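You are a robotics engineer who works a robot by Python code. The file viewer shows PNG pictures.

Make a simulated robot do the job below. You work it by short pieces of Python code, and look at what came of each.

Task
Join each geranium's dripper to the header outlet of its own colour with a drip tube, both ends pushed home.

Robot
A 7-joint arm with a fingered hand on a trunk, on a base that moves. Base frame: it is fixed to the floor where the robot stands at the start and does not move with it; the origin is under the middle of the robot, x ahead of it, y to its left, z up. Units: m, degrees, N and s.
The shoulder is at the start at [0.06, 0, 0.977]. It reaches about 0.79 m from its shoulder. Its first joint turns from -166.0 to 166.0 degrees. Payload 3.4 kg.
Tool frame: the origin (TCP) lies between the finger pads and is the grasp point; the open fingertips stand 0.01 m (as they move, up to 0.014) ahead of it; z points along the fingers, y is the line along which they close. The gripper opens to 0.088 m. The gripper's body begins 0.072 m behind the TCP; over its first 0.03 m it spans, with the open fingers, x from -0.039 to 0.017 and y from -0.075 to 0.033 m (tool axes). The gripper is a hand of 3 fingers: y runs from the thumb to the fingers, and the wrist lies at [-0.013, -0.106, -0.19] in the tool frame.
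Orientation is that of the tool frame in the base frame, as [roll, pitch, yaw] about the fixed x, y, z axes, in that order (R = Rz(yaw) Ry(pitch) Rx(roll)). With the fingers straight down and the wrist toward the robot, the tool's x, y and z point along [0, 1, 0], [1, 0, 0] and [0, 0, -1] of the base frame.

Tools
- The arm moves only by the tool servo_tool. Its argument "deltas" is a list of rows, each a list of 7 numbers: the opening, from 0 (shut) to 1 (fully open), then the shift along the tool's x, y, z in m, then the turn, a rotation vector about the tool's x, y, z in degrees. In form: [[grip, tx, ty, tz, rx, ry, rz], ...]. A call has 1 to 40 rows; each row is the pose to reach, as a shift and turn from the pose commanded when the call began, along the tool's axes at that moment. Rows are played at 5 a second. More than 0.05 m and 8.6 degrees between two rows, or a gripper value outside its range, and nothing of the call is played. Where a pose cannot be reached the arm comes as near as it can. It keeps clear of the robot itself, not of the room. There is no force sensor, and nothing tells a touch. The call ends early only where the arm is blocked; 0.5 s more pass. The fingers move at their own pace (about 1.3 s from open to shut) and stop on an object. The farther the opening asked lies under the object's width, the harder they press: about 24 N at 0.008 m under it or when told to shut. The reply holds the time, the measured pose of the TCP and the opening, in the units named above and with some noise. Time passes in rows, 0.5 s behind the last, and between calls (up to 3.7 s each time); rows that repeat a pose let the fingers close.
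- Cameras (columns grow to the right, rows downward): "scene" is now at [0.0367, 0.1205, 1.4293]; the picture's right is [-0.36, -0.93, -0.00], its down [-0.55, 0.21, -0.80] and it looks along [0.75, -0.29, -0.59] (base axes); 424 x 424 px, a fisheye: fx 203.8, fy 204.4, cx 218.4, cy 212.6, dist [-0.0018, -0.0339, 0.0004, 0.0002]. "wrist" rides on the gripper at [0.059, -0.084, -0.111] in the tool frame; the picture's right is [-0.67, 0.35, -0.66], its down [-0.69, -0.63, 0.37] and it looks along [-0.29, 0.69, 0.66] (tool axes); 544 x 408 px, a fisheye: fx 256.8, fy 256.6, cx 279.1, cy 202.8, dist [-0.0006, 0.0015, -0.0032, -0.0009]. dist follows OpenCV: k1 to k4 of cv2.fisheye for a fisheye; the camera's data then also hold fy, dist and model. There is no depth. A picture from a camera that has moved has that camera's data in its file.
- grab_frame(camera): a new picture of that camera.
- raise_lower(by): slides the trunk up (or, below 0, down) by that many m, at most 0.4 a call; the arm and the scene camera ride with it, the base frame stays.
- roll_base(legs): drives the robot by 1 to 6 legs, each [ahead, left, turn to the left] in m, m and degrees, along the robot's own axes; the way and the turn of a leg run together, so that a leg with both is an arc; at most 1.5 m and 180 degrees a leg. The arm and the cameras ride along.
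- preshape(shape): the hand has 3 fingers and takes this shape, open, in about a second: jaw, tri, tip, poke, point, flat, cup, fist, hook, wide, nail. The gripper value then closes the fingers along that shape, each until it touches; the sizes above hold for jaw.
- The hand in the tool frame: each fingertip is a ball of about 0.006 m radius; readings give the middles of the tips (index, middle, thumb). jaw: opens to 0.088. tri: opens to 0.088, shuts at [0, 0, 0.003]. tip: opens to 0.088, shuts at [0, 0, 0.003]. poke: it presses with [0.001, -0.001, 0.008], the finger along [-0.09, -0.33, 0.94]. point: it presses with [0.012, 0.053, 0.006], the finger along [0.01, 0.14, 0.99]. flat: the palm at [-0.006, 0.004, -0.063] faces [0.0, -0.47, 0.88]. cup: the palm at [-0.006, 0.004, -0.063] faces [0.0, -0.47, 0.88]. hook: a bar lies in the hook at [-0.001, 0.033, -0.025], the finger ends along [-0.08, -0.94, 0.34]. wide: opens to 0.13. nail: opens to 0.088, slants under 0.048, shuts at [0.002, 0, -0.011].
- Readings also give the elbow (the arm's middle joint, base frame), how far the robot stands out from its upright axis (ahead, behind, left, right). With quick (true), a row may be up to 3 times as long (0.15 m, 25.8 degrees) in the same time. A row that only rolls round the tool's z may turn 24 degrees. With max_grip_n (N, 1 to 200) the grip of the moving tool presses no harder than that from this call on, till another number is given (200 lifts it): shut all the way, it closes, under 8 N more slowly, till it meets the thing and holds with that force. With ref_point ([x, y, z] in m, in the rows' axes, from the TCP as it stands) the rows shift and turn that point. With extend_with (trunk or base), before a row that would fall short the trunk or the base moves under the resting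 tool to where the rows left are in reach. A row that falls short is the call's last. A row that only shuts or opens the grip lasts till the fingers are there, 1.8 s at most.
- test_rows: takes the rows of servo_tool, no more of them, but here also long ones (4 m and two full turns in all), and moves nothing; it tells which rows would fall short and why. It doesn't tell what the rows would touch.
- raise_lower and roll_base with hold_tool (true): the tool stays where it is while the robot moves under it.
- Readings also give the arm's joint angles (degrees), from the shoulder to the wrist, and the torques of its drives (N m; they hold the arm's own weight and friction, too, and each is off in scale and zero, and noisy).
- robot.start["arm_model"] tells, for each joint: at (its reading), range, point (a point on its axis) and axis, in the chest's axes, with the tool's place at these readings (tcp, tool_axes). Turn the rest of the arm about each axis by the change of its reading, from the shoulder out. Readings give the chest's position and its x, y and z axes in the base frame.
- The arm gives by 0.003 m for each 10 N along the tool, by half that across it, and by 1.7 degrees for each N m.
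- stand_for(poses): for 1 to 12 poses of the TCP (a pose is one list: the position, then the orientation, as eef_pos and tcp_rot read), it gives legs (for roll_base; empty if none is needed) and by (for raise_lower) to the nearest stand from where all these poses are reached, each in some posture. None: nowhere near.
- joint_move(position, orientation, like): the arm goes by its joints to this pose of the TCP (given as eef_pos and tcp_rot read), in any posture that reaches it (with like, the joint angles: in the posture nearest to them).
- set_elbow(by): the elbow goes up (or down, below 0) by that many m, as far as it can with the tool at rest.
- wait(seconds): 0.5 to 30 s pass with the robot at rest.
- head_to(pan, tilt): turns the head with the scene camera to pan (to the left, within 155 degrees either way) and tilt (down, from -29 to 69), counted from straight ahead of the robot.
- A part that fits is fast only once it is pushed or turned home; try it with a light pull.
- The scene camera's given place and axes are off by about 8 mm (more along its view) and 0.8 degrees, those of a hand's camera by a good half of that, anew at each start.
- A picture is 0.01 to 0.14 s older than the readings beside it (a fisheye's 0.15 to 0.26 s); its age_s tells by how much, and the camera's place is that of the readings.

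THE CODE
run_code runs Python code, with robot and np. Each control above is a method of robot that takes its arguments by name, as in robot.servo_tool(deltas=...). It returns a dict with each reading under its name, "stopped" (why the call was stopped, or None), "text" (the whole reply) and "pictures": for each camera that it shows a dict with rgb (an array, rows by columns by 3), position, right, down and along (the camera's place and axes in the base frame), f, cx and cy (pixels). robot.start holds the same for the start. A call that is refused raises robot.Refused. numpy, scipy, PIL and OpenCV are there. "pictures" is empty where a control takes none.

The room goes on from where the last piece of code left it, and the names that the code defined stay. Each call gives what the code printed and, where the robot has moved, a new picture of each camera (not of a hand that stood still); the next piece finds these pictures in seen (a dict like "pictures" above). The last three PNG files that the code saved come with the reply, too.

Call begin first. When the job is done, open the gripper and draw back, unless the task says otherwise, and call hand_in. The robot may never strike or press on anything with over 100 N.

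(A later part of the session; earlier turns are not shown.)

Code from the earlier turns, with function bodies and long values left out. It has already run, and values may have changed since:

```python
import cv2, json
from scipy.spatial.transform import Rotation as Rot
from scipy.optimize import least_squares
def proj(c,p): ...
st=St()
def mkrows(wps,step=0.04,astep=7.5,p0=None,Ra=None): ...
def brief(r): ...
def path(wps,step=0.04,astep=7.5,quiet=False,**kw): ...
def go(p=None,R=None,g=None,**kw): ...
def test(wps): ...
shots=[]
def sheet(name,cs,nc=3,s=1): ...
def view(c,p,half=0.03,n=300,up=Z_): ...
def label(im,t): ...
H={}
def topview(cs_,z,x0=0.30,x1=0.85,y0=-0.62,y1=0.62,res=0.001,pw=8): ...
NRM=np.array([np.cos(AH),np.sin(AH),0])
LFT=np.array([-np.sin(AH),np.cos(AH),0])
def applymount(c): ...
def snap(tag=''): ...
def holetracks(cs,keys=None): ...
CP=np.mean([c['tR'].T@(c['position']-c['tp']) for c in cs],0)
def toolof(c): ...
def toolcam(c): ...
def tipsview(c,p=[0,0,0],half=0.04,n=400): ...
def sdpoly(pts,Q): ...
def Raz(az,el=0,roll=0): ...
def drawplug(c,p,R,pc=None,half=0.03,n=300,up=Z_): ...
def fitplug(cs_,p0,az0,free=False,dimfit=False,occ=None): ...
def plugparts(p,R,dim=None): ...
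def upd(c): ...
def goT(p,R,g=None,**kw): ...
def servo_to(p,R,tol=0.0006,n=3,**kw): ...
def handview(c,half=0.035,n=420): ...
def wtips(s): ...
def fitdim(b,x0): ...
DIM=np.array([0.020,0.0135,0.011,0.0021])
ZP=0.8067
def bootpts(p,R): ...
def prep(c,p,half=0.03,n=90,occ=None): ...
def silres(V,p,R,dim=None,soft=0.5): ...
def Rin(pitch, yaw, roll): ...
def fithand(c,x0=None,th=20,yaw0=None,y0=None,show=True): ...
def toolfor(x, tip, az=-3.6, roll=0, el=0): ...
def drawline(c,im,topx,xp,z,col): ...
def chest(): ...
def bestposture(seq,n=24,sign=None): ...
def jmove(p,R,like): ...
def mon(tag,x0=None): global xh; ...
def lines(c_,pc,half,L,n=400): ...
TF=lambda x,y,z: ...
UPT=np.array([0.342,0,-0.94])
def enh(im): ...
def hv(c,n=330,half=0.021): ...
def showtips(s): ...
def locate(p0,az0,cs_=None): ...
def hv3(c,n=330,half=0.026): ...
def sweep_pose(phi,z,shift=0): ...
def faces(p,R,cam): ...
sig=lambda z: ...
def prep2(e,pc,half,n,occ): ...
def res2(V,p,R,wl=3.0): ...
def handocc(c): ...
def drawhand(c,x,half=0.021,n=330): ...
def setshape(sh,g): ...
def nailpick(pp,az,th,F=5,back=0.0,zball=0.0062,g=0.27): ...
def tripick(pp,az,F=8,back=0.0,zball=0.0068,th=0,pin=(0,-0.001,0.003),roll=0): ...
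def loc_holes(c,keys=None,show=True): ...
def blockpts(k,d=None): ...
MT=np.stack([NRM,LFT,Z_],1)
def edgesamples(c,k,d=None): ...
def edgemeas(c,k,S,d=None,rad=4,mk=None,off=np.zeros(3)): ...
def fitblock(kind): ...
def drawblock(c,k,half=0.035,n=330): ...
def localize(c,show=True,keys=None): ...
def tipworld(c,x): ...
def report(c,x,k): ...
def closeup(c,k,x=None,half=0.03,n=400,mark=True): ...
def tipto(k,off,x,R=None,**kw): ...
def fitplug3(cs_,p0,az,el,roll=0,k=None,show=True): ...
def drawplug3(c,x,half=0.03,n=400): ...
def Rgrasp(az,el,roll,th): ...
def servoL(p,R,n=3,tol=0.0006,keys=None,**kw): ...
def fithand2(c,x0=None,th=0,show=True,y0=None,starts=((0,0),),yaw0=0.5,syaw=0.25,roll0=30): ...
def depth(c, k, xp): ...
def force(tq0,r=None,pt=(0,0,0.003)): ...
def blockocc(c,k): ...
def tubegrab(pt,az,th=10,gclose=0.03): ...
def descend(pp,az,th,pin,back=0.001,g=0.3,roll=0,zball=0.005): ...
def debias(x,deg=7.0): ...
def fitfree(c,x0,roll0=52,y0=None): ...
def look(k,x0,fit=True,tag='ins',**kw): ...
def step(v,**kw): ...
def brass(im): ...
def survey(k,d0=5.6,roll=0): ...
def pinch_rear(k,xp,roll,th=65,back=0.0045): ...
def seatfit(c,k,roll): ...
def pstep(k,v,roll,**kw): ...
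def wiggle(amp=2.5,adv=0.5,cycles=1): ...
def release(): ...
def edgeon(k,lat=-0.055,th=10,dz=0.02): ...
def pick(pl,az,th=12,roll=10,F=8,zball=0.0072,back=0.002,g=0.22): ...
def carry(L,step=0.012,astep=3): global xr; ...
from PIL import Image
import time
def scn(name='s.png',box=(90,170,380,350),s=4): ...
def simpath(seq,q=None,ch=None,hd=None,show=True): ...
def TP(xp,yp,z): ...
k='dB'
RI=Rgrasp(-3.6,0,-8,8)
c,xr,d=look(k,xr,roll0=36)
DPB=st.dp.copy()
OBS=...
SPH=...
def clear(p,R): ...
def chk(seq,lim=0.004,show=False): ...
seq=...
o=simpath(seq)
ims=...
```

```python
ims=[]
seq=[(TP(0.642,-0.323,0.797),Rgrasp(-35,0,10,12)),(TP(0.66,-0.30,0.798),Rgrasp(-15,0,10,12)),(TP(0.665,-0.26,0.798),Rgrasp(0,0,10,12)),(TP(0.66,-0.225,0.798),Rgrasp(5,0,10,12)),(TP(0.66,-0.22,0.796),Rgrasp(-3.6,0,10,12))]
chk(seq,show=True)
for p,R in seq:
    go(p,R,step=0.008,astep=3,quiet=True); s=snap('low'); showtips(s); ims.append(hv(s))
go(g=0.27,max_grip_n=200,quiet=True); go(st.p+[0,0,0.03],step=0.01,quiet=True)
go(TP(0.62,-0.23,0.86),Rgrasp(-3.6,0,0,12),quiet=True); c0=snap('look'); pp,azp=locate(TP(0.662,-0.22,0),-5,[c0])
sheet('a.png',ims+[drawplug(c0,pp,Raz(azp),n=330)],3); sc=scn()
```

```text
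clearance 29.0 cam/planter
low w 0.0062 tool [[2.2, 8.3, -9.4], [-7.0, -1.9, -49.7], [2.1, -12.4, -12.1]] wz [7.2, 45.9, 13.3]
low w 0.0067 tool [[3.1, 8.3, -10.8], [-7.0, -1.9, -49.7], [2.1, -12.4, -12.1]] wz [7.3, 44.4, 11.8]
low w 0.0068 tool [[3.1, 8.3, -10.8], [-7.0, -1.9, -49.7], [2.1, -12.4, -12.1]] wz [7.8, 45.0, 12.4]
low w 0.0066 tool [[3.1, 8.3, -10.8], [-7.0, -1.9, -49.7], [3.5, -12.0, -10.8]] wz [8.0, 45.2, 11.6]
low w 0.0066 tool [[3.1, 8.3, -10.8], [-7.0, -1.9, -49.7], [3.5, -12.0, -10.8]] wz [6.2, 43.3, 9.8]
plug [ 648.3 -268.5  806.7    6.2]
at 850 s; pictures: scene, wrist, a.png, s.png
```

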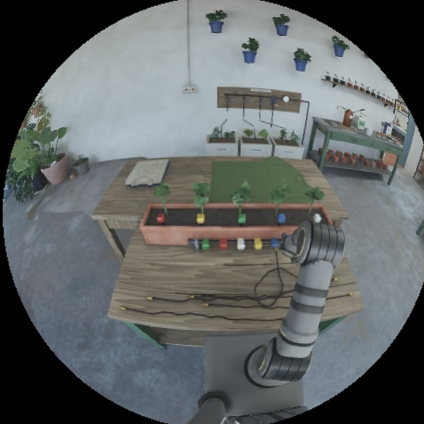

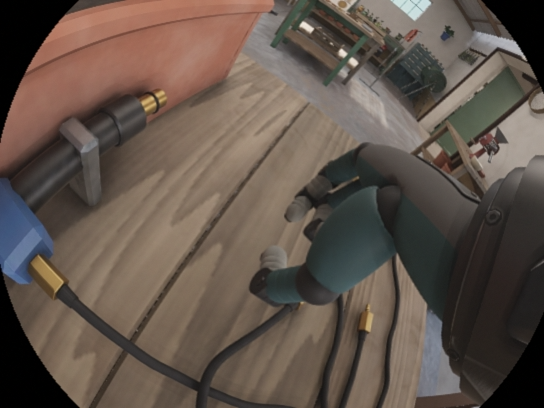

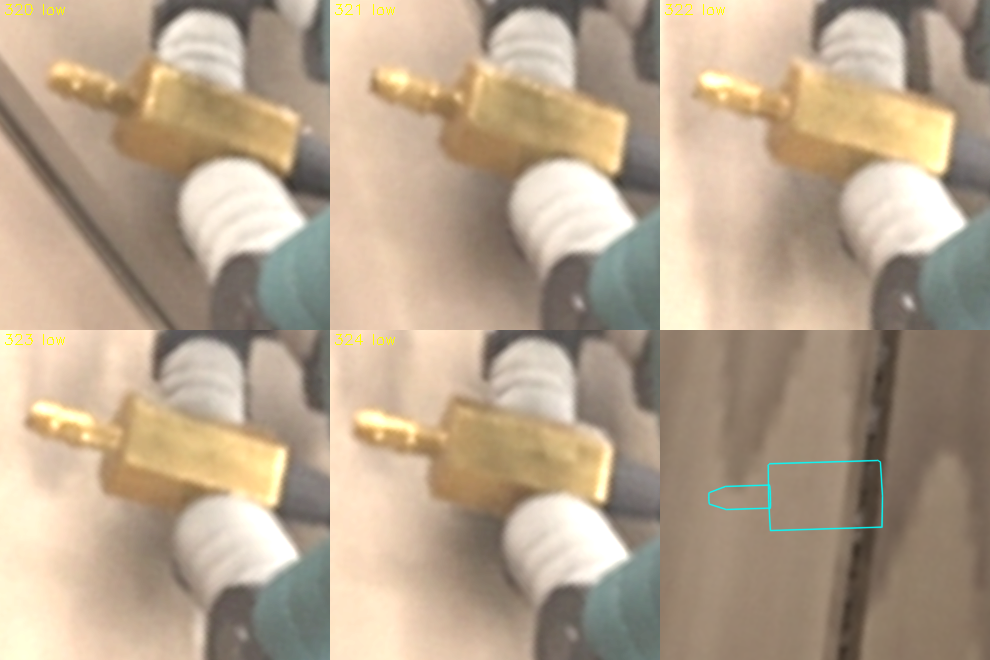

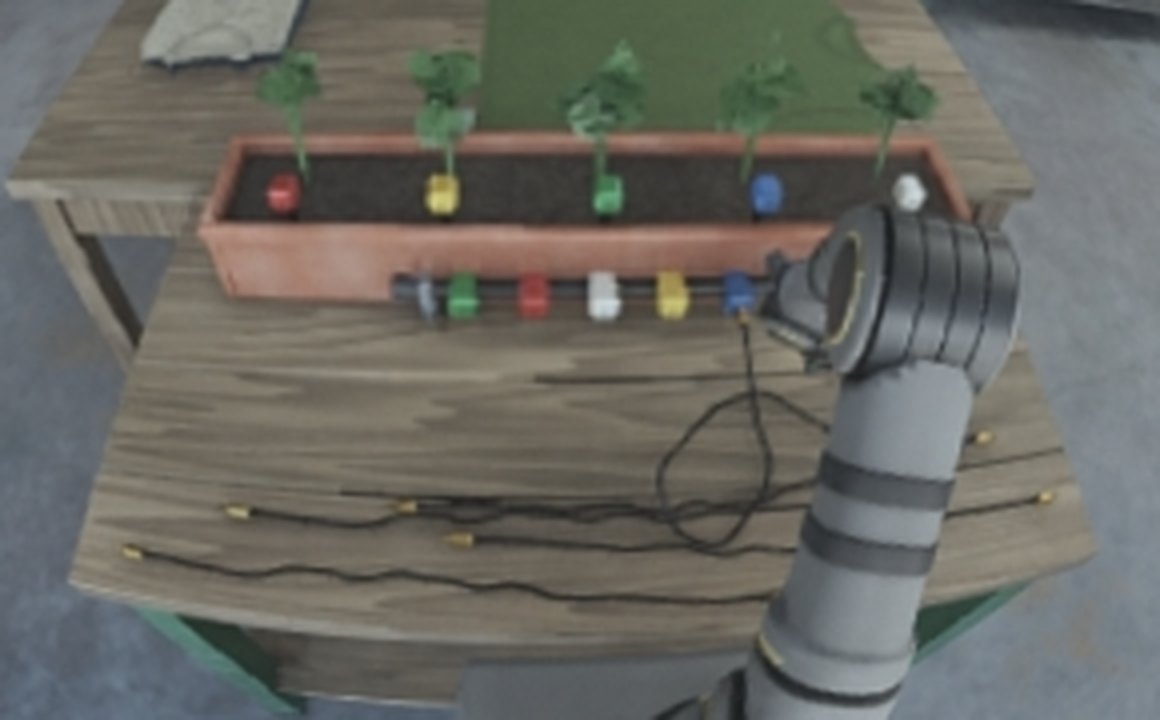

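```python
go(TP(0.58,-0.25,0.92),Rgrasp(-60,0,0,10),quiet=True); c0=snap('look'); brief(st.last)
Image.fromarray(topview([c0],ZP,0.38,0.78,-0.5,0.0,0.0005)).save('a.png')
```

```text
t 852.3 pos [ 0.5636 -0.2861  0.9216] rpy [180.0, -10.3, -59.6] w 0.0239 err mm [ 0.4 -0.2  1.6] deg [-0.3 -0.2  0.4] q [20.4, 46.1, 6.6, 82.2, 141.0, -76.7, -27.0] stop None
at 852 s; pictures: scene, wrist, a.png
```

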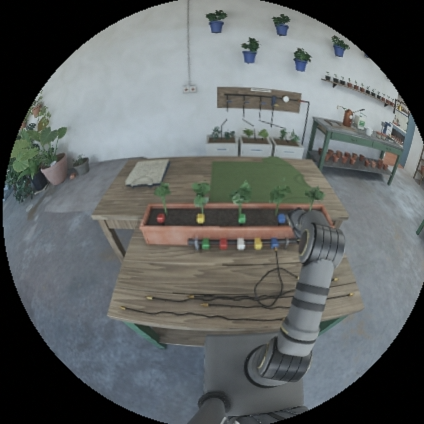

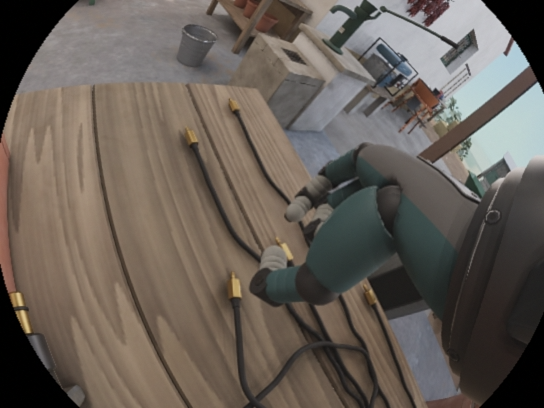

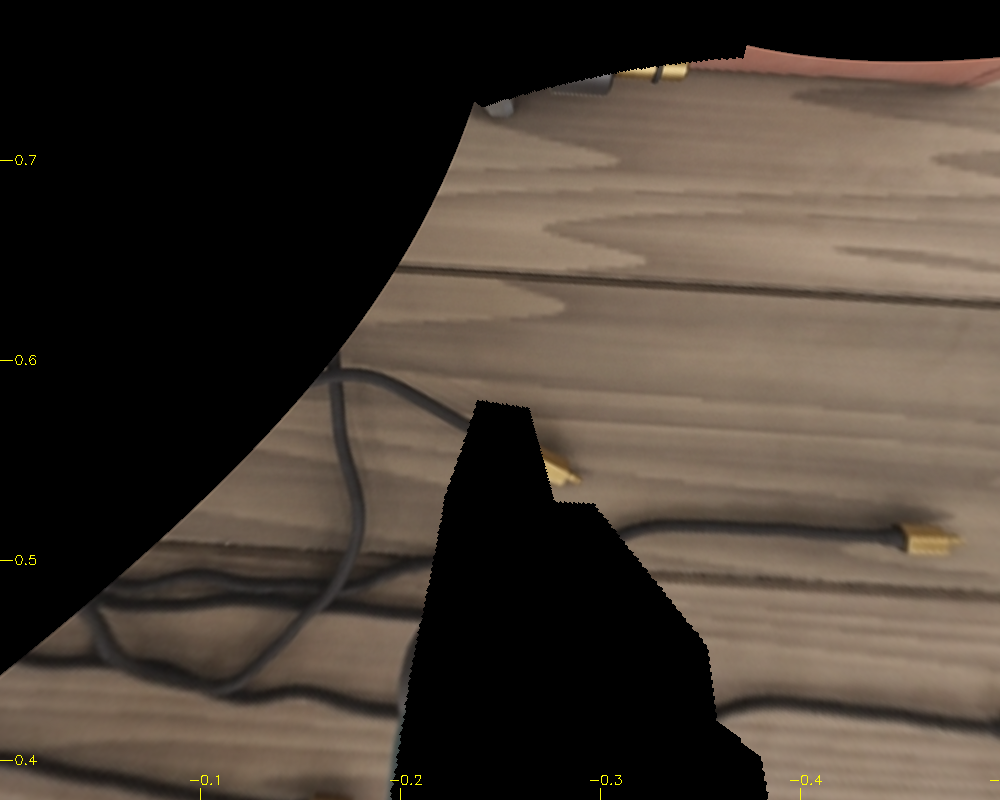

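```python
pl=np.array([0.549,-0.270,ZP])
o=simpath([(pl-0.04*Raz(-115)[:,0]+[0,0,0.05],Rgrasp(-115,0,0,12)),(pl,Rgrasp(-115,0,10,12)),(TP(0.63,-0.2,0.88),Rgrasp(-70,0,10,12)),(TP(0.66,-0.05,0.88),Rgrasp(-30,0,10,12))])
if min(a[0] for a in o)>1 and max(a[1] for a in o)<1e-3:
    xr,azp=pick(pl,-115,back=0.0)
```

```text
[ 0.566 -0.234  0.857] margin 0.0 err mm 0.1 [ 23.  69.  11.  54. 164. -97.  14.]
[ 0.549 -0.27   0.807] margin 1.2 err mm 0.0 [ 27.  66.   9.  68. 162. -76.  14.]
[ 0.616 -0.239  0.88 ] margin 5.3 err mm 0.0 [ 19.  55.  13.  73. 145. -75. -13.]
[ 0.656 -0.091  0.88 ] margin 21.5 err mm 0.0 [  6.  49.  19.  85. 132. -66. -22.]
at 852 s; pictures: none, as the robot has not moved
```

```python
r=test([(pl-0.04*Raz(-115)[:,0]+[0,0,0.05],Rgrasp(-115,0,0,12)),(pl-[0,0,0.01],Rgrasp(-115,0,10,12)),(TP(0.63,-0.2,0.88),Rgrasp(-70,0,10,12)),(TP(0.66,-0.05,0.88),Rgrasp(-30,0,10,12))])
```

```text
every row is in reach
fingertips at the last pose, as now bent (base frame): [[0.645, -0.109, 0.888], [0.641, -0.088, 0.919], [0.664, -0.078, 0.895]]
at 852 s; pictures: scene, wrist
```

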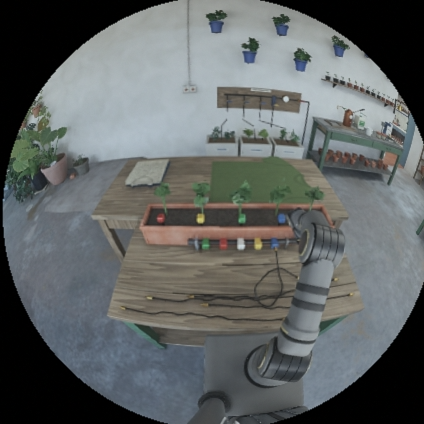

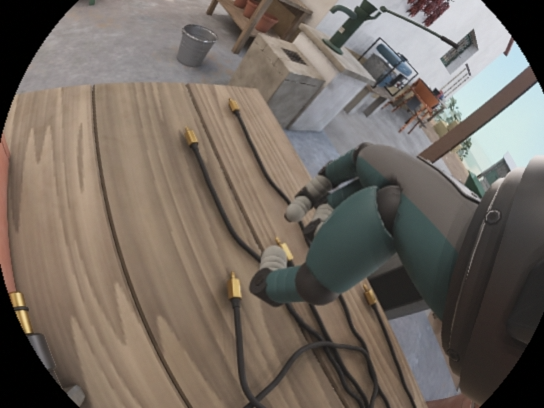

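```python
xr,azp=pick(pl,-115,back=0.0); brief(st.last)
```

```text
plug [ 548.5 -273.1  806.7 -115. ]
  servo err [0.4 0.3 1.2] [-0.02  0.    0.08] read [-0.2  0.7  1.4]
  servo err [-0.6 -0.6 -0.4] [-0.17  0.04  0.08] read [-0.1  0.9  0.1]
down w 0.0198 tool [[2.1, 15.3, -11.1], [-7.8, -3.0, -39.0], [2.2, -15.8, -11.8]] wz [5.9, 34.0, 11.9]
   lag [-1.6 -0.3  1.7] F [ 1.3  0.7 -5.2]
grip w 0.0092 tool [[3.3, 9.4, -11.2], [-6.6, -2.4, -48.6], [2.2, -12.4, -11.8]] wz [5.6, 41.7, 9.7]
lift w 0.0078 tool [[2.3, 8.7, -11.0], [-7.2, -2.1, -46.0], [2.2, -14.0, -10.7]] wz [8.4, 42.1, 11.9]
lift w 0.0078 tool [[2.3, 8.7, -11.0], [-7.2, -2.1, -46.0], [2.2, -14.0, -10.7]] wz [28.9, 62.6, 32.5]
  332 c [  1.5  -1.5 -12.2] pitch,yaw,roll [19.9  2.5 37.7]
  334 c [  1.6  -2.6 -12. ] pitch,yaw,roll [19.   4.2 38. ]
t 865.4 pos [ 0.55   -0.2739  0.8184] rpy [-169.9, -11.4, -117.5] w 0.0078 err mm [ 1.3 -2.5  0.3] deg [ 0.1 -0.  -0.1] q [40.8, 69.7, 31.3, 66.5, 142.0, -82.4, 23.0] stop None
at 865 s; pictures: scene, wrist, a.png
```

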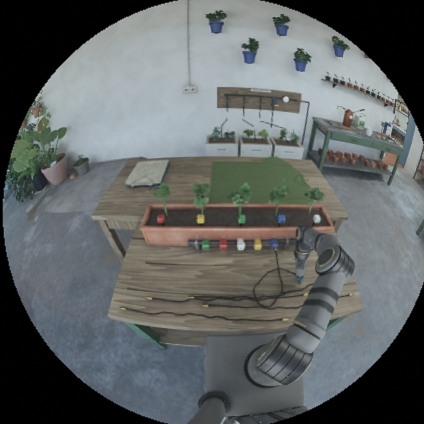

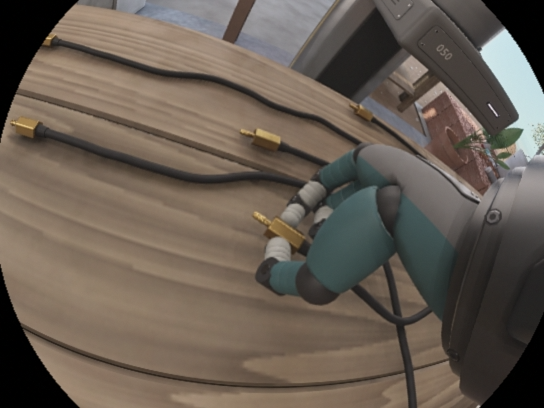

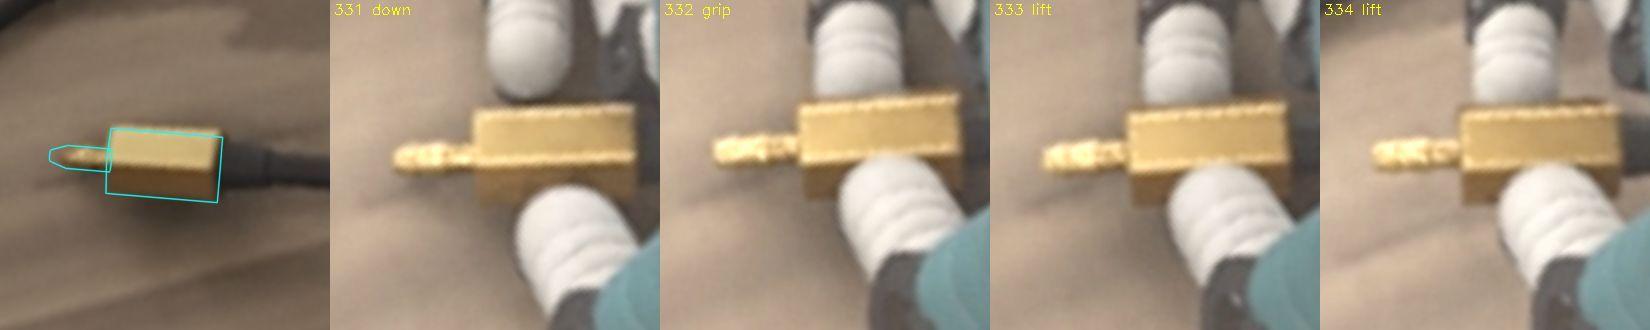

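```python
ims=[]; k='dB'
RI=Rgrasp(-8,0,0,8); st.dp=DPB.copy(); st.dR=np.eye(3)
xe=np.r_[xr[:3],8,xr[4],xr[5]]; a_=Rin(*xe[3:])[:,0]; tp=xe[:3]/1e3+a_*0.021
pf=H[k]+MT@np.array([-0.009,0,0])-RI@tp-DPB
seq=[(TP(0.63,-0.225,0.875),Rgrasp(-85,0,8,10),0),(TP(0.68,-0.195,0.925),Rgrasp(-48,0,4,9),0),(pf-0.012*NRM,Rgrasp(-20,0,0,8),0),(pf,RI,0)]
chk(seq,show=True); o=simpath([s[:2] for s in seq],show=False); print([(round(a[0]),round(a[1]*1e3,1)) for a in o])
t0=time.time()
path(seq,step=0.03,astep=8); st.tq0=st.last['joint torques']
c,xr,d=look(k,xe,roll0=42); print(time.time()-t0); ims+=[hv(c),cv2.resize(closeup(c,k),(330,330))]
c,xr,d=look(k,xr,roll0=42); print(time.time()-t0); ims+=[hv(c),drawhand(c,debias(xr,-7))]
sheet('a.png',ims,4); sc=scn()
```

```text
clearance 6.5 cam/fdB
[(23, np.float64(0.0)), (23, np.float64(0.0)), (25, np.float64(0.0)), (34, np.float64(0.0))]
t 868.9 pos [ 0.7255 -0.2021  0.9558] rpy [179.8, -8.0, -7.9] w 0.0073 err mm [ 1.  -0.7 -1.6] deg [-0.2  0.   0.1] q [22.4, 58.6, 37.1, 62.9, 107.7, -77.5, -57.8] stop None
  335 c [  4.6  -1.9 -14.8] pitch,yaw,roll [ 7.7  7.6 43.3]
 tip-hole (ax,left,up) [-6.4 -1.4  1.3] plug az,el [-12.1   0.4]
   w 0.0071 tips [[3.1, 8.4, -10.2], [2.8, -12.3, -11.2]] F [-0.1  0.1 -0.6]
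9.335265874862671
  336 c [  5.   -2.6 -13.3] pitch,yaw,roll [-10.3   8.6  45.3]
 tip-hole (ax,left,up) [-6.9 -1.   6.4] plug az,el [-13.6  18.2]
   w 0.0072 tips [[3.2, 7.2, -10.8], [2.0, -12.4, -11.1]] F [-0.1  0.1 -0.5]
15.834291696548462
at 875 s; pictures: scene, wrist, a.png, s.png
```

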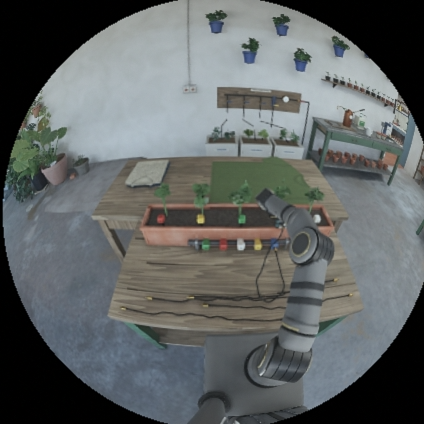

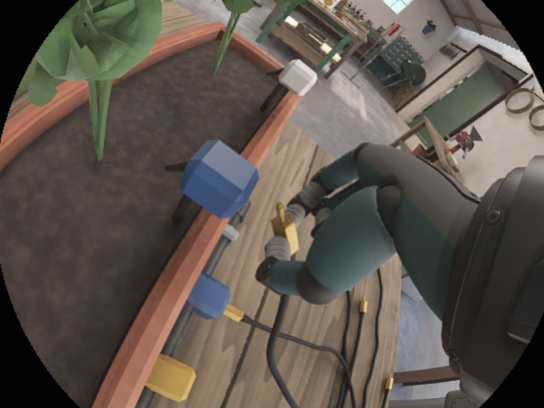

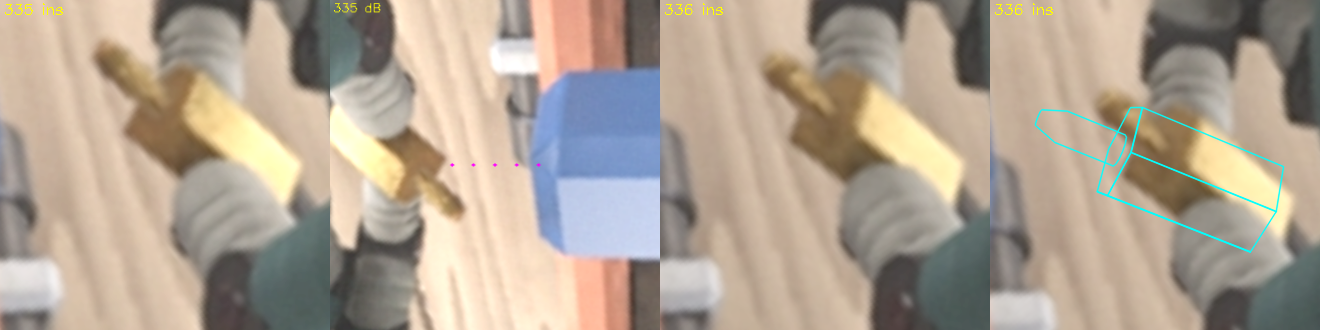

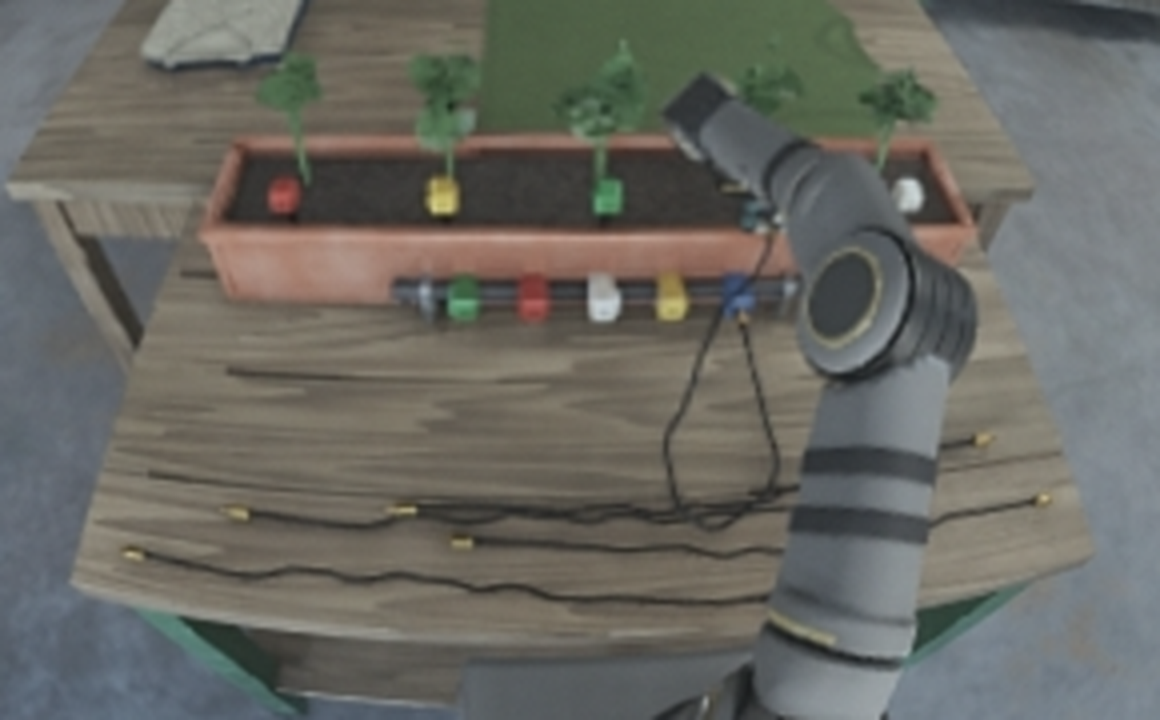

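```python
ims=[]; xr=np.array([2,-2,-12,-35,5,35.])
seq=[(TP(0.705,-0.14,0.955),Rgrasp(-3.6,0,5,10)),(TP(0.70,-0.03,0.945),Rgrasp(0,0,10,12)),(TP(0.69,0.07,0.91),Rgrasp(5,0,10,12)),(TP(0.675,0.15,0.86),Rgrasp(10,0,10,12)),(TP(0.67,0.20,0.82),Rgrasp(10,0,10,12)),(TP(0.665,0.21,0.799),Rgrasp(5,0,10,12)),(TP(0.655,0.17,0.797),Rgrasp(-5,0,10,12))]
chk(seq,show=True)
for p,R in seq:
    go(p,R,step=0.015,astep=3,quiet=True); s=snap('low'); showtips(s); ims.append(hv(s))
sheet('a.png',ims,4); sc=scn()
```

```text
clearance 27.0 index/header
low w 0.0069 tool [[3.2, 7.2, -10.8], [-6.2, -1.8, -48.9], [2.0, -12.4, -11.1]] wz [165.5, 202.0, 167.2]
low w 0.0077 tool [[3.2, 7.2, -10.8], [-6.5, -2.1, -46.6], [3.3, -12.6, -10.9]] wz [155.2, 189.3, 158.8]
low w 0.0077 tool [[2.6, 8.2, -10.1], [-6.5, -2.1, -46.6], [1.9, -13.1, -11.5]] wz [118.3, 153.3, 123.2]
low w 0.0073 tool [[2.6, 7.5, -11.4], [-6.5, -2.1, -46.6], [1.9, -13.1, -11.5]] wz [69.3, 103.0, 72.9]
low w 0.0033 tool [[2.2, 6.6, -11.0], [-6.6, -1.9, -46.0], [2.3, -10.6, -11.2]] wz [29.6, 62.9, 32.8]
low w 0.0033 tool [[2.2, 6.6, -11.0], [-6.6, -1.9, -46.0], [2.3, -10.6, -11.2]] wz [10.8, 44.2, 14.0]
low w 0.0023 tool [[3.6, 5.8, -10.1], [-6.6, -1.9, -46.0], [3.0, -8.8, -10.9]] wz [7.0, 40.8, 10.1]
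at 898 s; pictures: scene, wrist, a.png, s.png
```

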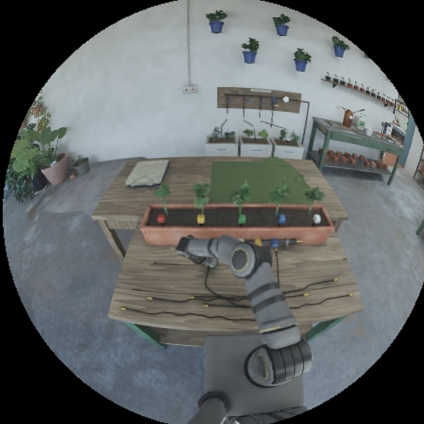

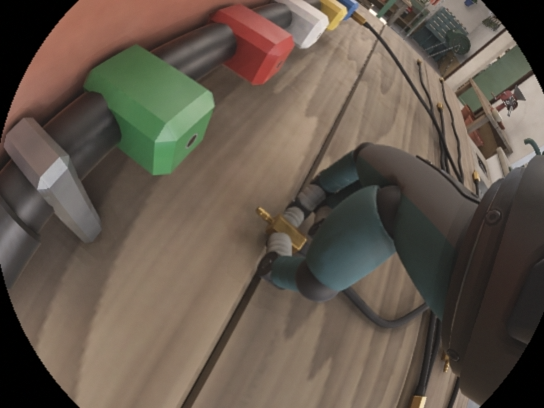

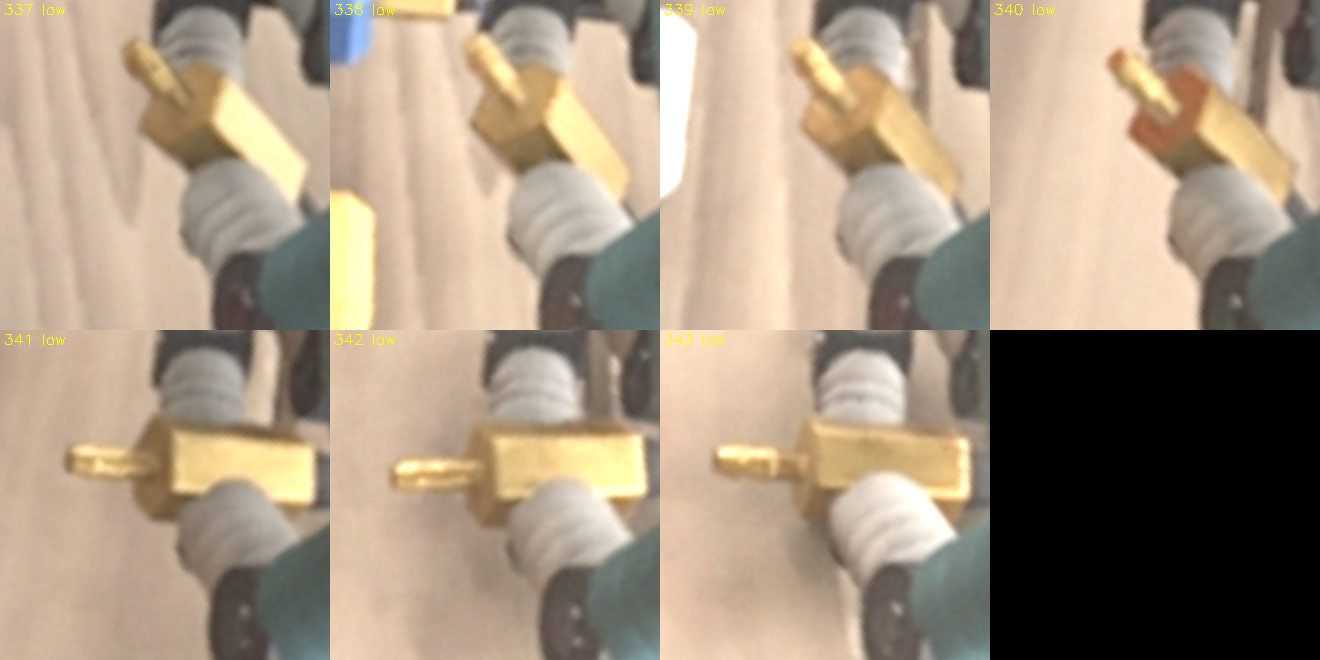

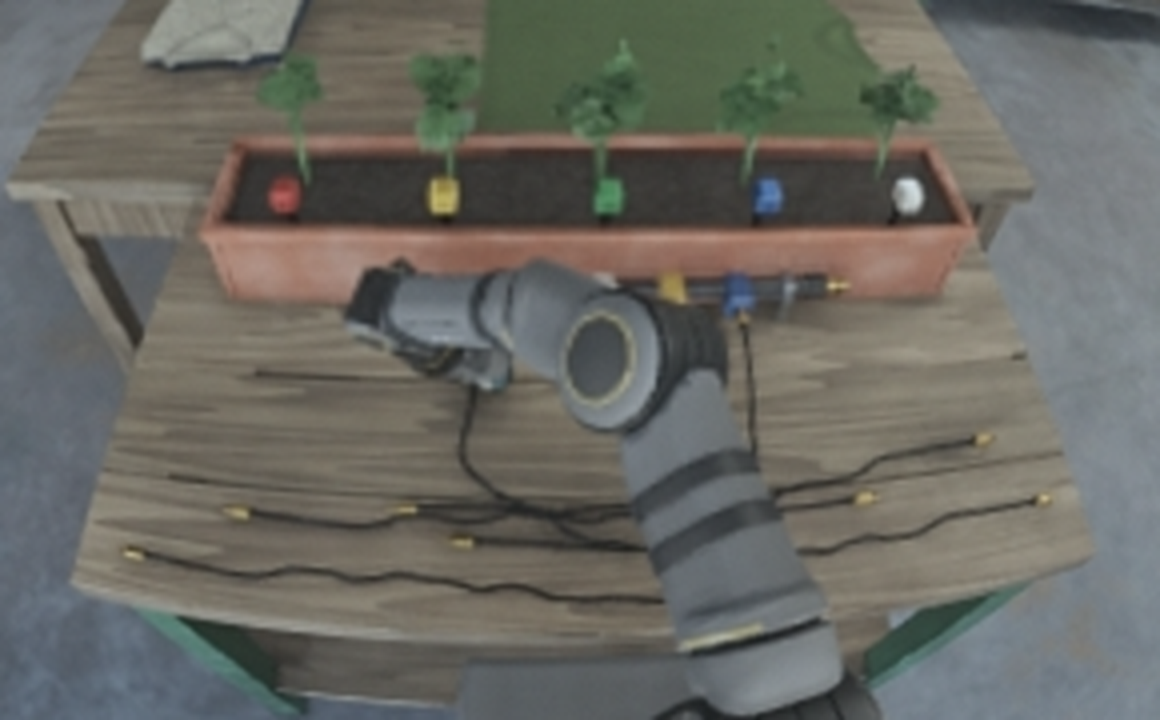

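```python
go(g=0.27,max_grip_n=200,quiet=True); s=snap('open'); go(st.p+[0,0,0.03],step=0.01,quiet=True)
go(TP(0.615,0.17,0.86),Rgrasp(-3.6,0,0,12),quiet=True); c0=snap('look'); pp,azp=locate(TP(0.655,0.17,0),-5,[c0])
sheet('a.png',[hv(s),drawplug(c0,pp,Raz(azp),n=330)],2)
```

```text
plug [665.1 126.4 806.7 -10. ]
at 907 s; pictures: scene, wrist, a.png
```

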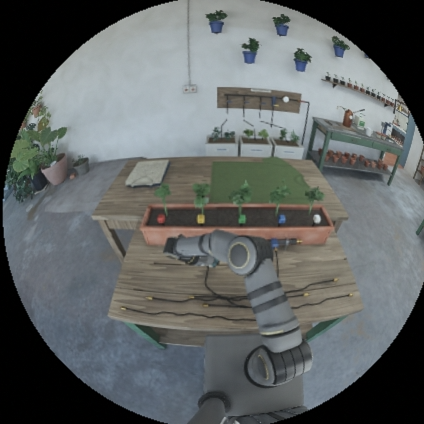

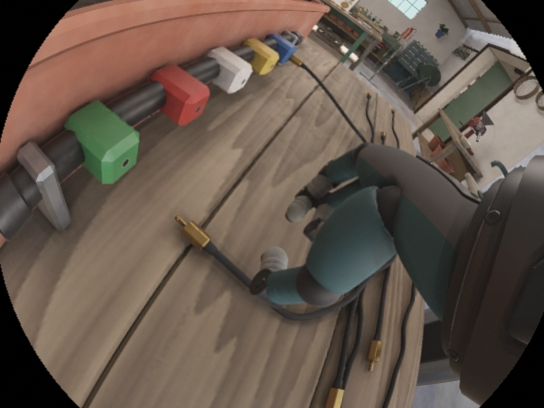

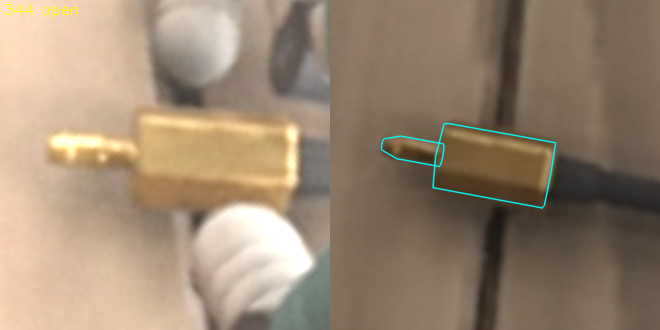

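```python
def coarse(c,x0):
    e=toolcam(c); occ=handocc(c)
    if c.get('occ') is not None: occ=np.minimum(occ,c['occ'])
    x0=np.array(x0,float); V=prep(e,x0[:3]/1e3+0.005*Rin(*x0[3:])[:,0],0.028,44,occ); out=[]
    for dp_ in (0,12,-12,-24,-36,-48):
        x=debias(x0,-7); x[3]+=dp_
        s=least_squares(lambda y:silres(V,np.array([y[0],x[1],y[1]])/1e3,Rin(y[2],x[4],x[5]),None,1.5),[x[0],x[2],x[3]],max_nfev=5)
        out.append((s.cost*(1 if dp_==0 else 1.1),s.x))
    b=min(out,key=lambda t:t[0])[1]; x=debias(x0,-7); x[[0,2,3]]=b
    return debias(x)
def look(k,x0,fit=True,tag='ins',co=False,**kw):
    c=snap(tag); localize(c,False); upd(c); c['occ']=blockocc(c,k)
    if co: x0=coarse(c,x0)
    x=fitfree(c,x0,**kw) if fit else x0
    d=report(c,x,k); F=force(st.tq0)[0] if getattr(st,'tq0',None) else np.zeros(3)
    print('   w',c['w'],'tips',(c['tips'][[0,2]]*1e3).round(1).tolist(),'F',F.round(1)); c['F']=F
    return c,x,d
def approach(k,x,roll,via=(),ax=-9,**kw):
    global ims
    p,R=toolfor(x,H[k]+ax/1e3*NRM,roll=roll); seq=[(a,b,st.g) for a,b in via]+[(p-0.015*NRM-st.dp,R,st.g),(p-st.dp,R,st.g)]
    chk(seq); path(seq,step=0.02,astep=5,quiet=True); st.tq0=st.last['joint torques']
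    c,x,d=look(k,x,co=True,**kw); ims+=[drawhand(c,debias(x,-7),n=400)]
    return c,x,d
xr,azp=pick(pp,azp,back=0.0)
ims=[]; k='oG'
c,xr,d=approach(k,xr,10)
ims.append(closeup(c,k)); sheet('b.png',ims,2)
```

```text
plug [665.8 126.5 806.7 -10. ]
  servo err [-1.1  0.3  0.5] [-0.16  0.18 -0.05] read [-0.9  0.3  0.3]
  servo err [ 2.  -0.1 -0.4] [ 0.27 -0.3   0.05] read [ 1.9  1.8 -0.1]
down w 0.0195 tool [[1.6, 15.2, -11.1], [-6.4, -3.6, -40.4], [1.7, -16.3, -11.8]] wz [5.8, 35.6, 11.7]
   lag [-0.6  0.3  1.6] F [-1.1  1.2 -4. ]
grip w 0.0076 tool [[3.1, 8.0, -10.0], [-6.8, -1.9, -47.9], [2.1, -12.4, -11.3]] wz [5.6, 41.8, 10.1]
lift w 0.0086 tool [[2.5, 9.0, -11.6], [-7.1, -2.0, -46.5], [1.6, -12.2, -12.2]] wz [8.7, 42.3, 12.6]
lift w 0.0086 tool [[2.5, 9.0, -11.6], [-7.1, -2.0, -46.5], [1.6, -12.2, -12.2]] wz [30.9, 64.4, 34.8]
  351 c [  2.   -2.2 -11.1] pitch,yaw,roll [13.8  1.4 53.7]
  353 c [  1.5  -1.6 -10.6] pitch,yaw,roll [ 8.9  0.5 47.2]
  354 c [ 1.5 -1.2 -9.4] pitch,yaw,roll [ 0.8  1.2 52.3]
 tip-hole (ax,left,up) [-9.4 -0.   3. ] plug az,el [-1.9  7.8]
   w 0.0081 tips [[2.5, 9.0, -11.6], [3.8, -11.5, -11.4]] F [-0.5  0.1  0.2]
at 922 s; pictures: scene, wrist, a.png, b.png
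```

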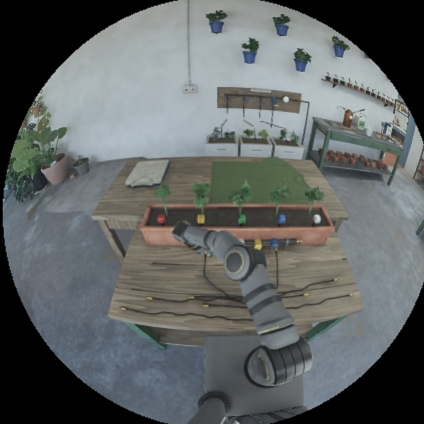

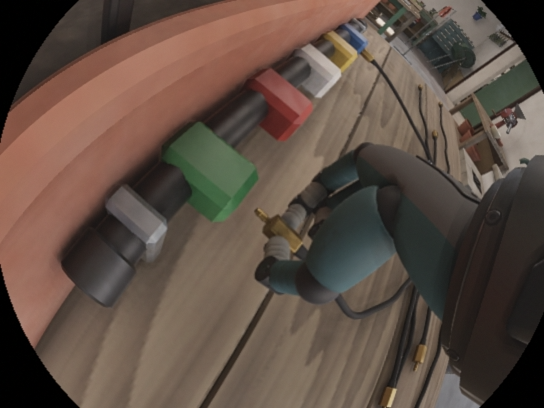

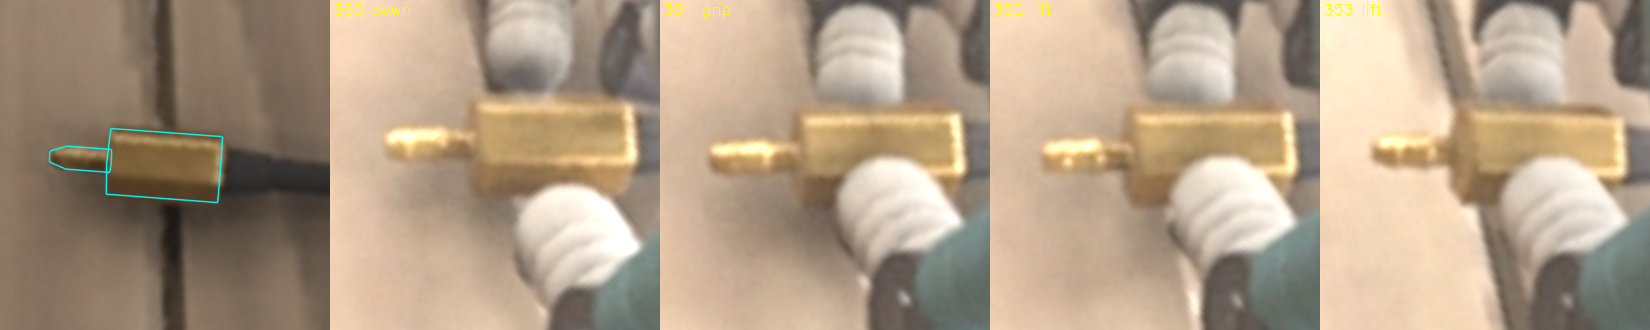

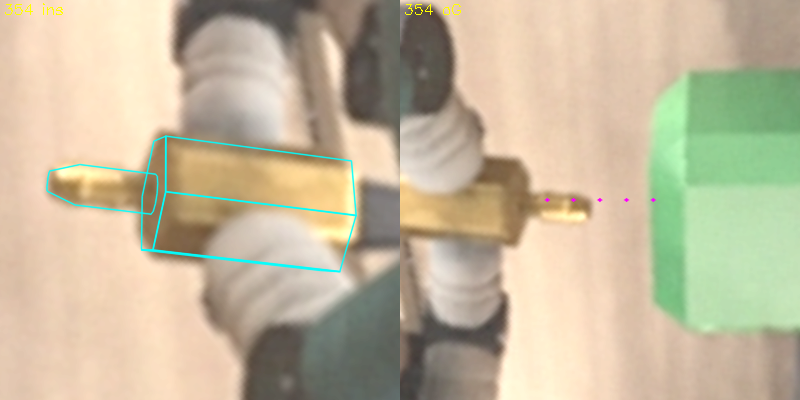

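```python
def align(k,x,ax=-2.0,n=4,tol=0.55,RI=None,**kw):
    global ims
    RI=st.dR@st.R if RI is None else RI
    tipto(k,[ax-0.5,0,0],x,RI,step=0.004,astep=2)
    for i in range(n):
        c,x,d=look(k,x,**kw)
        if max(abs(d[1]),abs(d[2]))<tol: break
        g_=np.where(np.abs(d)>1.5,0.8,0.6); step([(ax-d[0])*0.5,-d[1]*g_[1],-d[2]*g_[2]])
    ims.append(closeup(c,k,n=300)); return c,x,d
def feed(k,x,d,steps=(3,1.5,1.2),Fmax=6,corr=0.5,**kw):
    global ims
    st.tq0=st.last['joint torques']
    for s_ in steps:
        step([s_,-corr*np.clip(d[1],-1,1),-corr*np.clip(d[2],-1,1)] if d[0]<1.5 else [s_,0,0]); c,x,d=look(k,x,**kw); ims.append(closeup(c,k,n=300))
        if c['F'][0]>Fmax or (c['F'][0]>2.5 and d[0]<1.5): break
    return c,x,d
ims=[]
p,RI=toolfor(xr,H[k],roll=10,el=4); print(clear(p+0.005*NRM,RI))
c,xr,d=align(k,xr,RI=RI)
if max(abs(d[1]),abs(d[2]))<0.8: c,xr,d=feed(k,xr,d)
sheet('a.png',ims,4)
```

```text
(np.float64(0.004228450730151056), 'index/header')
  355 c [ 1.6 -1.2 -9.6] pitch,yaw,roll [ 3.1  3.6 44.4]
 tip-hole (ax,left,up) [-2.8 -1.7 -1.8] plug az,el [-1.9  1.5]
   w 0.0081 tips [[2.5, 9.0, -11.6], [3.8, -11.5, -11.4]] F [-0.2  0.   0.5]
  356 c [ 1.6 -1.2 -9.5] pitch,yaw,roll [ 3.2  4.2 51.8]
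 tip-hole (ax,left,up) [-2.3 -0.1 -0. ] plug az,el [-2.5  1.4]
   w 0.0081 tips [[2.5, 9.0, -11.6], [3.8, -11.5, -11.4]] F [-0.1  0.   0.2]
  357 c [  1.2  -1.7 -10.3] pitch,yaw,roll [ 1.5  2.8 47.7]
 tip-hole (ax,left,up) [-0.1  0.8  0.5] plug az,el [-1.3  3.3]
   w 0.008 tips [[2.5, 9.0, -11.6], [1.8, -12.5, -11.4]] F [ 0.3 -0.1  0.1]
  358 c [-0.6 -1.6 -9.8] pitch,yaw,roll [-8.2 -4.4 45.7]
 tip-hole (ax,left,up) [-0.6  2.6  3.7] plug az,el [ 4.1 14.2]
   w 0.0067 tips [[2.8, 7.8, -10.0], [1.7, -11.0, -12.0]] F [0.8 0.  0.4]
  359 c [-0.8 -1.7 -9.8] pitch,yaw,roll [-13.5  -8.1  45.1]
 tip-hole (ax,left,up) [-0.6  4.1  5.5] plug az,el [ 7.1 19.8]
   w 0.0066 tips [[2.8, 7.8, -10.0], [1.9, -11.2, -11.1]] F [2.2 0.1 1. ]
at 928 s; pictures: scene, wrist, a.png
```

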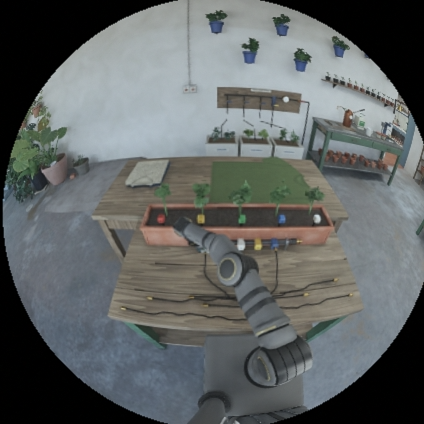

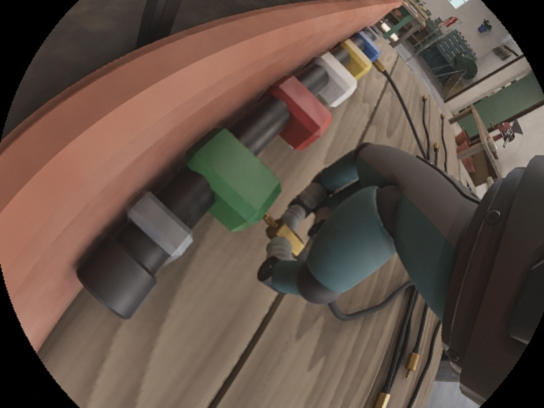

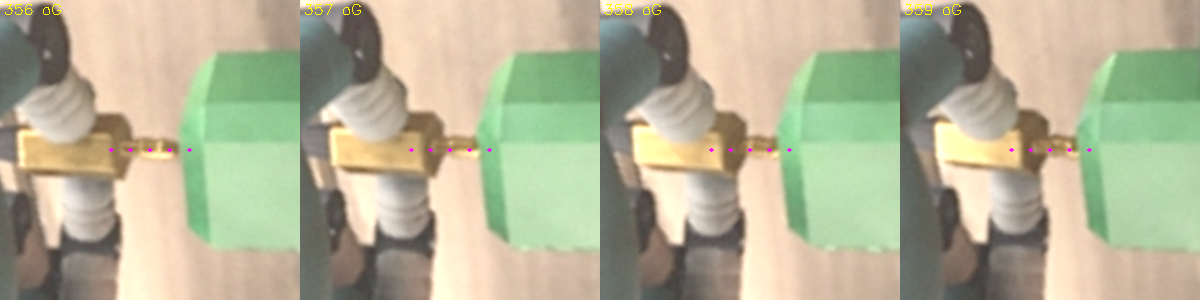

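```python
S_={s['id']:s for s in shots}
for i in (350,351,353,354,355,356,357,358,359):
    s=S_[i]; p,R=toolof(s); print(i,s['tag'],'true-read mm',((p-s['tp'])@MT*1e3).round(1),'rot',np.degrees(Rot.from_matrix(R@s['cR'].T).as_rotvec()).round(2),'cmd',(s['cp']@MT*1e3).round(1),'true',(p@MT*1e3).round(1))
def big(s,n=600,half=0.019,c_=(0.006,-0.002,-0.010)): return label(enh(view(toolcam(s),c_,half,n,UPT)[0]),f"{s['id']} {s['tag']}")
sheet('a.png',[big(S_[i],500) for i in (351,353,354,356,357,358)],3)
c=dict(S_[356]); localize(c,True)
```

```text
350 down true-read mm [-1.2 -0.5  0.6] rot [-0.39  0.25 -0.05] cmd [655.8 172.3 794.6] true [656.6 170.3 797.6]
351 grip true-read mm [-0.4  0.5 -0.6] rot [-0.29  0.23 -0.08] cmd [655.8 172.3 794.6] true [656.1 170.4 797. ]
353 lift true-read mm [ 0.7 -1.6  0.7] rot [-0.32  0.11 -0.1 ] cmd [655.8 172.3 818.6] true [657.8 169.5 821. ]
354 ins true-read mm [0.8 0.7 0.2] rot [ 0.04 -0.03  0.26] cmd [684.6 184.1 838.2] true [685.7 182.7 840.9]
355 ins true-read mm [-0.2 -0.9 -0.4] rot [-0.02 -0.23  0.34] cmd [690.7 183.4 836.6] true [691.4 181.  838.3]
356 ins true-read mm [-0.8 -0.9 -0. ] rot [ 0.08 -0.32  0.28] cmd [691.1 184.8 838.1] true [691.9 182.9 840.2]
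357 ins true-read mm [ 0.  -0.4 -0.8] rot [-0.09 -0.29  0.42] cmd [694.1 184.8 838.1] true [694.6 182.9 839.3]
358 ins true-read mm [ 1.  -0.3 -1.1] rot [-0.1  -0.39  0.29] cmd [695.6 184.4 837.8] true [696.6 182.9 839.1]
359 ins true-read mm [-0.5 -0.4  0.7] rot [ 0.01 -0.24  0.29] cmd [696.8 183.9 837.3] true [697.3 183.3 839. ]
 loc {'oG': 41, 'oR': 39, 'oW': 27, 'dR': 25, 'dG': 0} corr [-0.08 -0.23 -0.34  0.02  0.03 -0.04] sd [0.2  0.26 0.11] med 0.16
at 928 s; pictures: a.png
```

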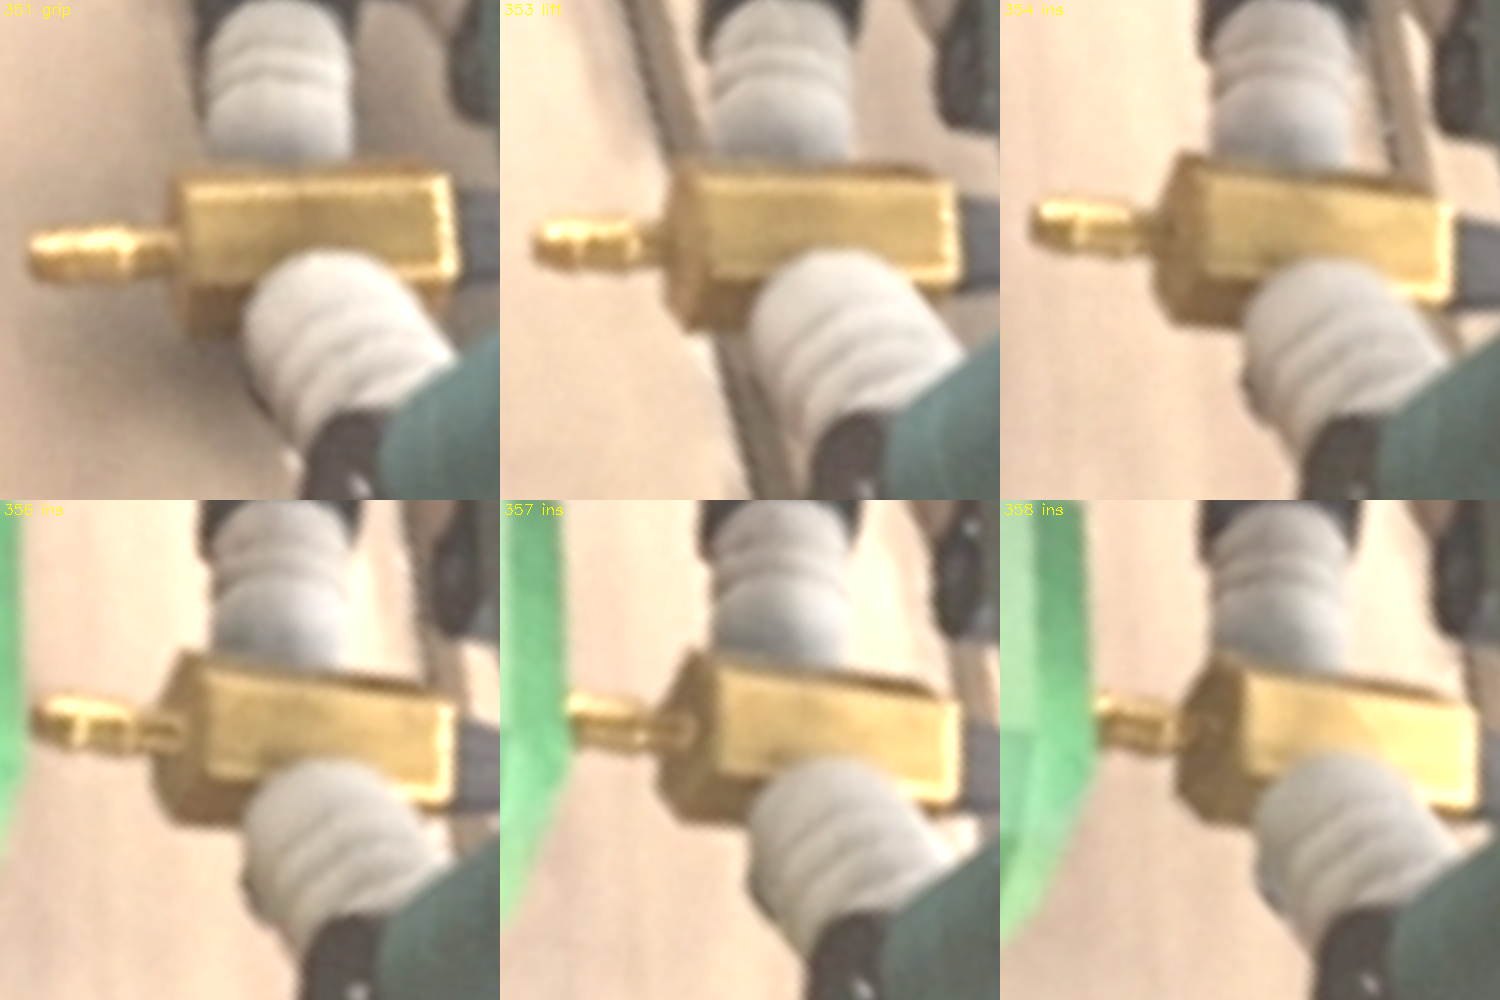

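```python
print(CP,UPT)
def strip(c,x,n=8,L=(-16,26),W=10):
    # picture resampled in a plane through the plug centre, across the view, u along the plug's axis (mm)
    e=toolcam(c); p=x[:3]/1e3; a=Rin(*x[3:])[:,0]; v=CP-p; v/=np.linalg.norm(v); u=a-v*(a@v); u/=np.linalg.norm(u); w=np.cross(u,v)
    us=np.arange(L[0],L[1],1/n); ws=np.arange(-W,W,1/n)
    P_=p+us[None,:,None]*u/1e3+ws[:,None,None]*w/1e3; uv=proj(e,P_).astype(np.float32)
    return cv2.remap(c['rgb'],uv[...,0],uv[...,1],cv2.INTER_CUBIC),us,ws
X0={351:[2,-2.2,-11.1,12,0,50],353:[1.5,-1.6,-10.6,6,-2,50],356:[1.6,-1.5,-10,-4,-3,50],358:[-0.6,-1.6,-9.8,-8.2,-4.4,45]}
out=[]
for i,x in X0.items():
    im,us,ws=strip(S_[i],np.array(x,float),14); f=im.astype(float)
    b=np.clip(brass(im)/0.6,0,1)*255
    out+=[im,np.repeat(b[...,None],3,2).astype(np.uint8),np.repeat(im[...,2:3],3,2)]
sheet('a.png',out,3)
```

```text
[ 0.0566 -0.0892 -0.1097] [ 0.342  0.    -0.94 ]
at 928 s; pictures: a.png
```

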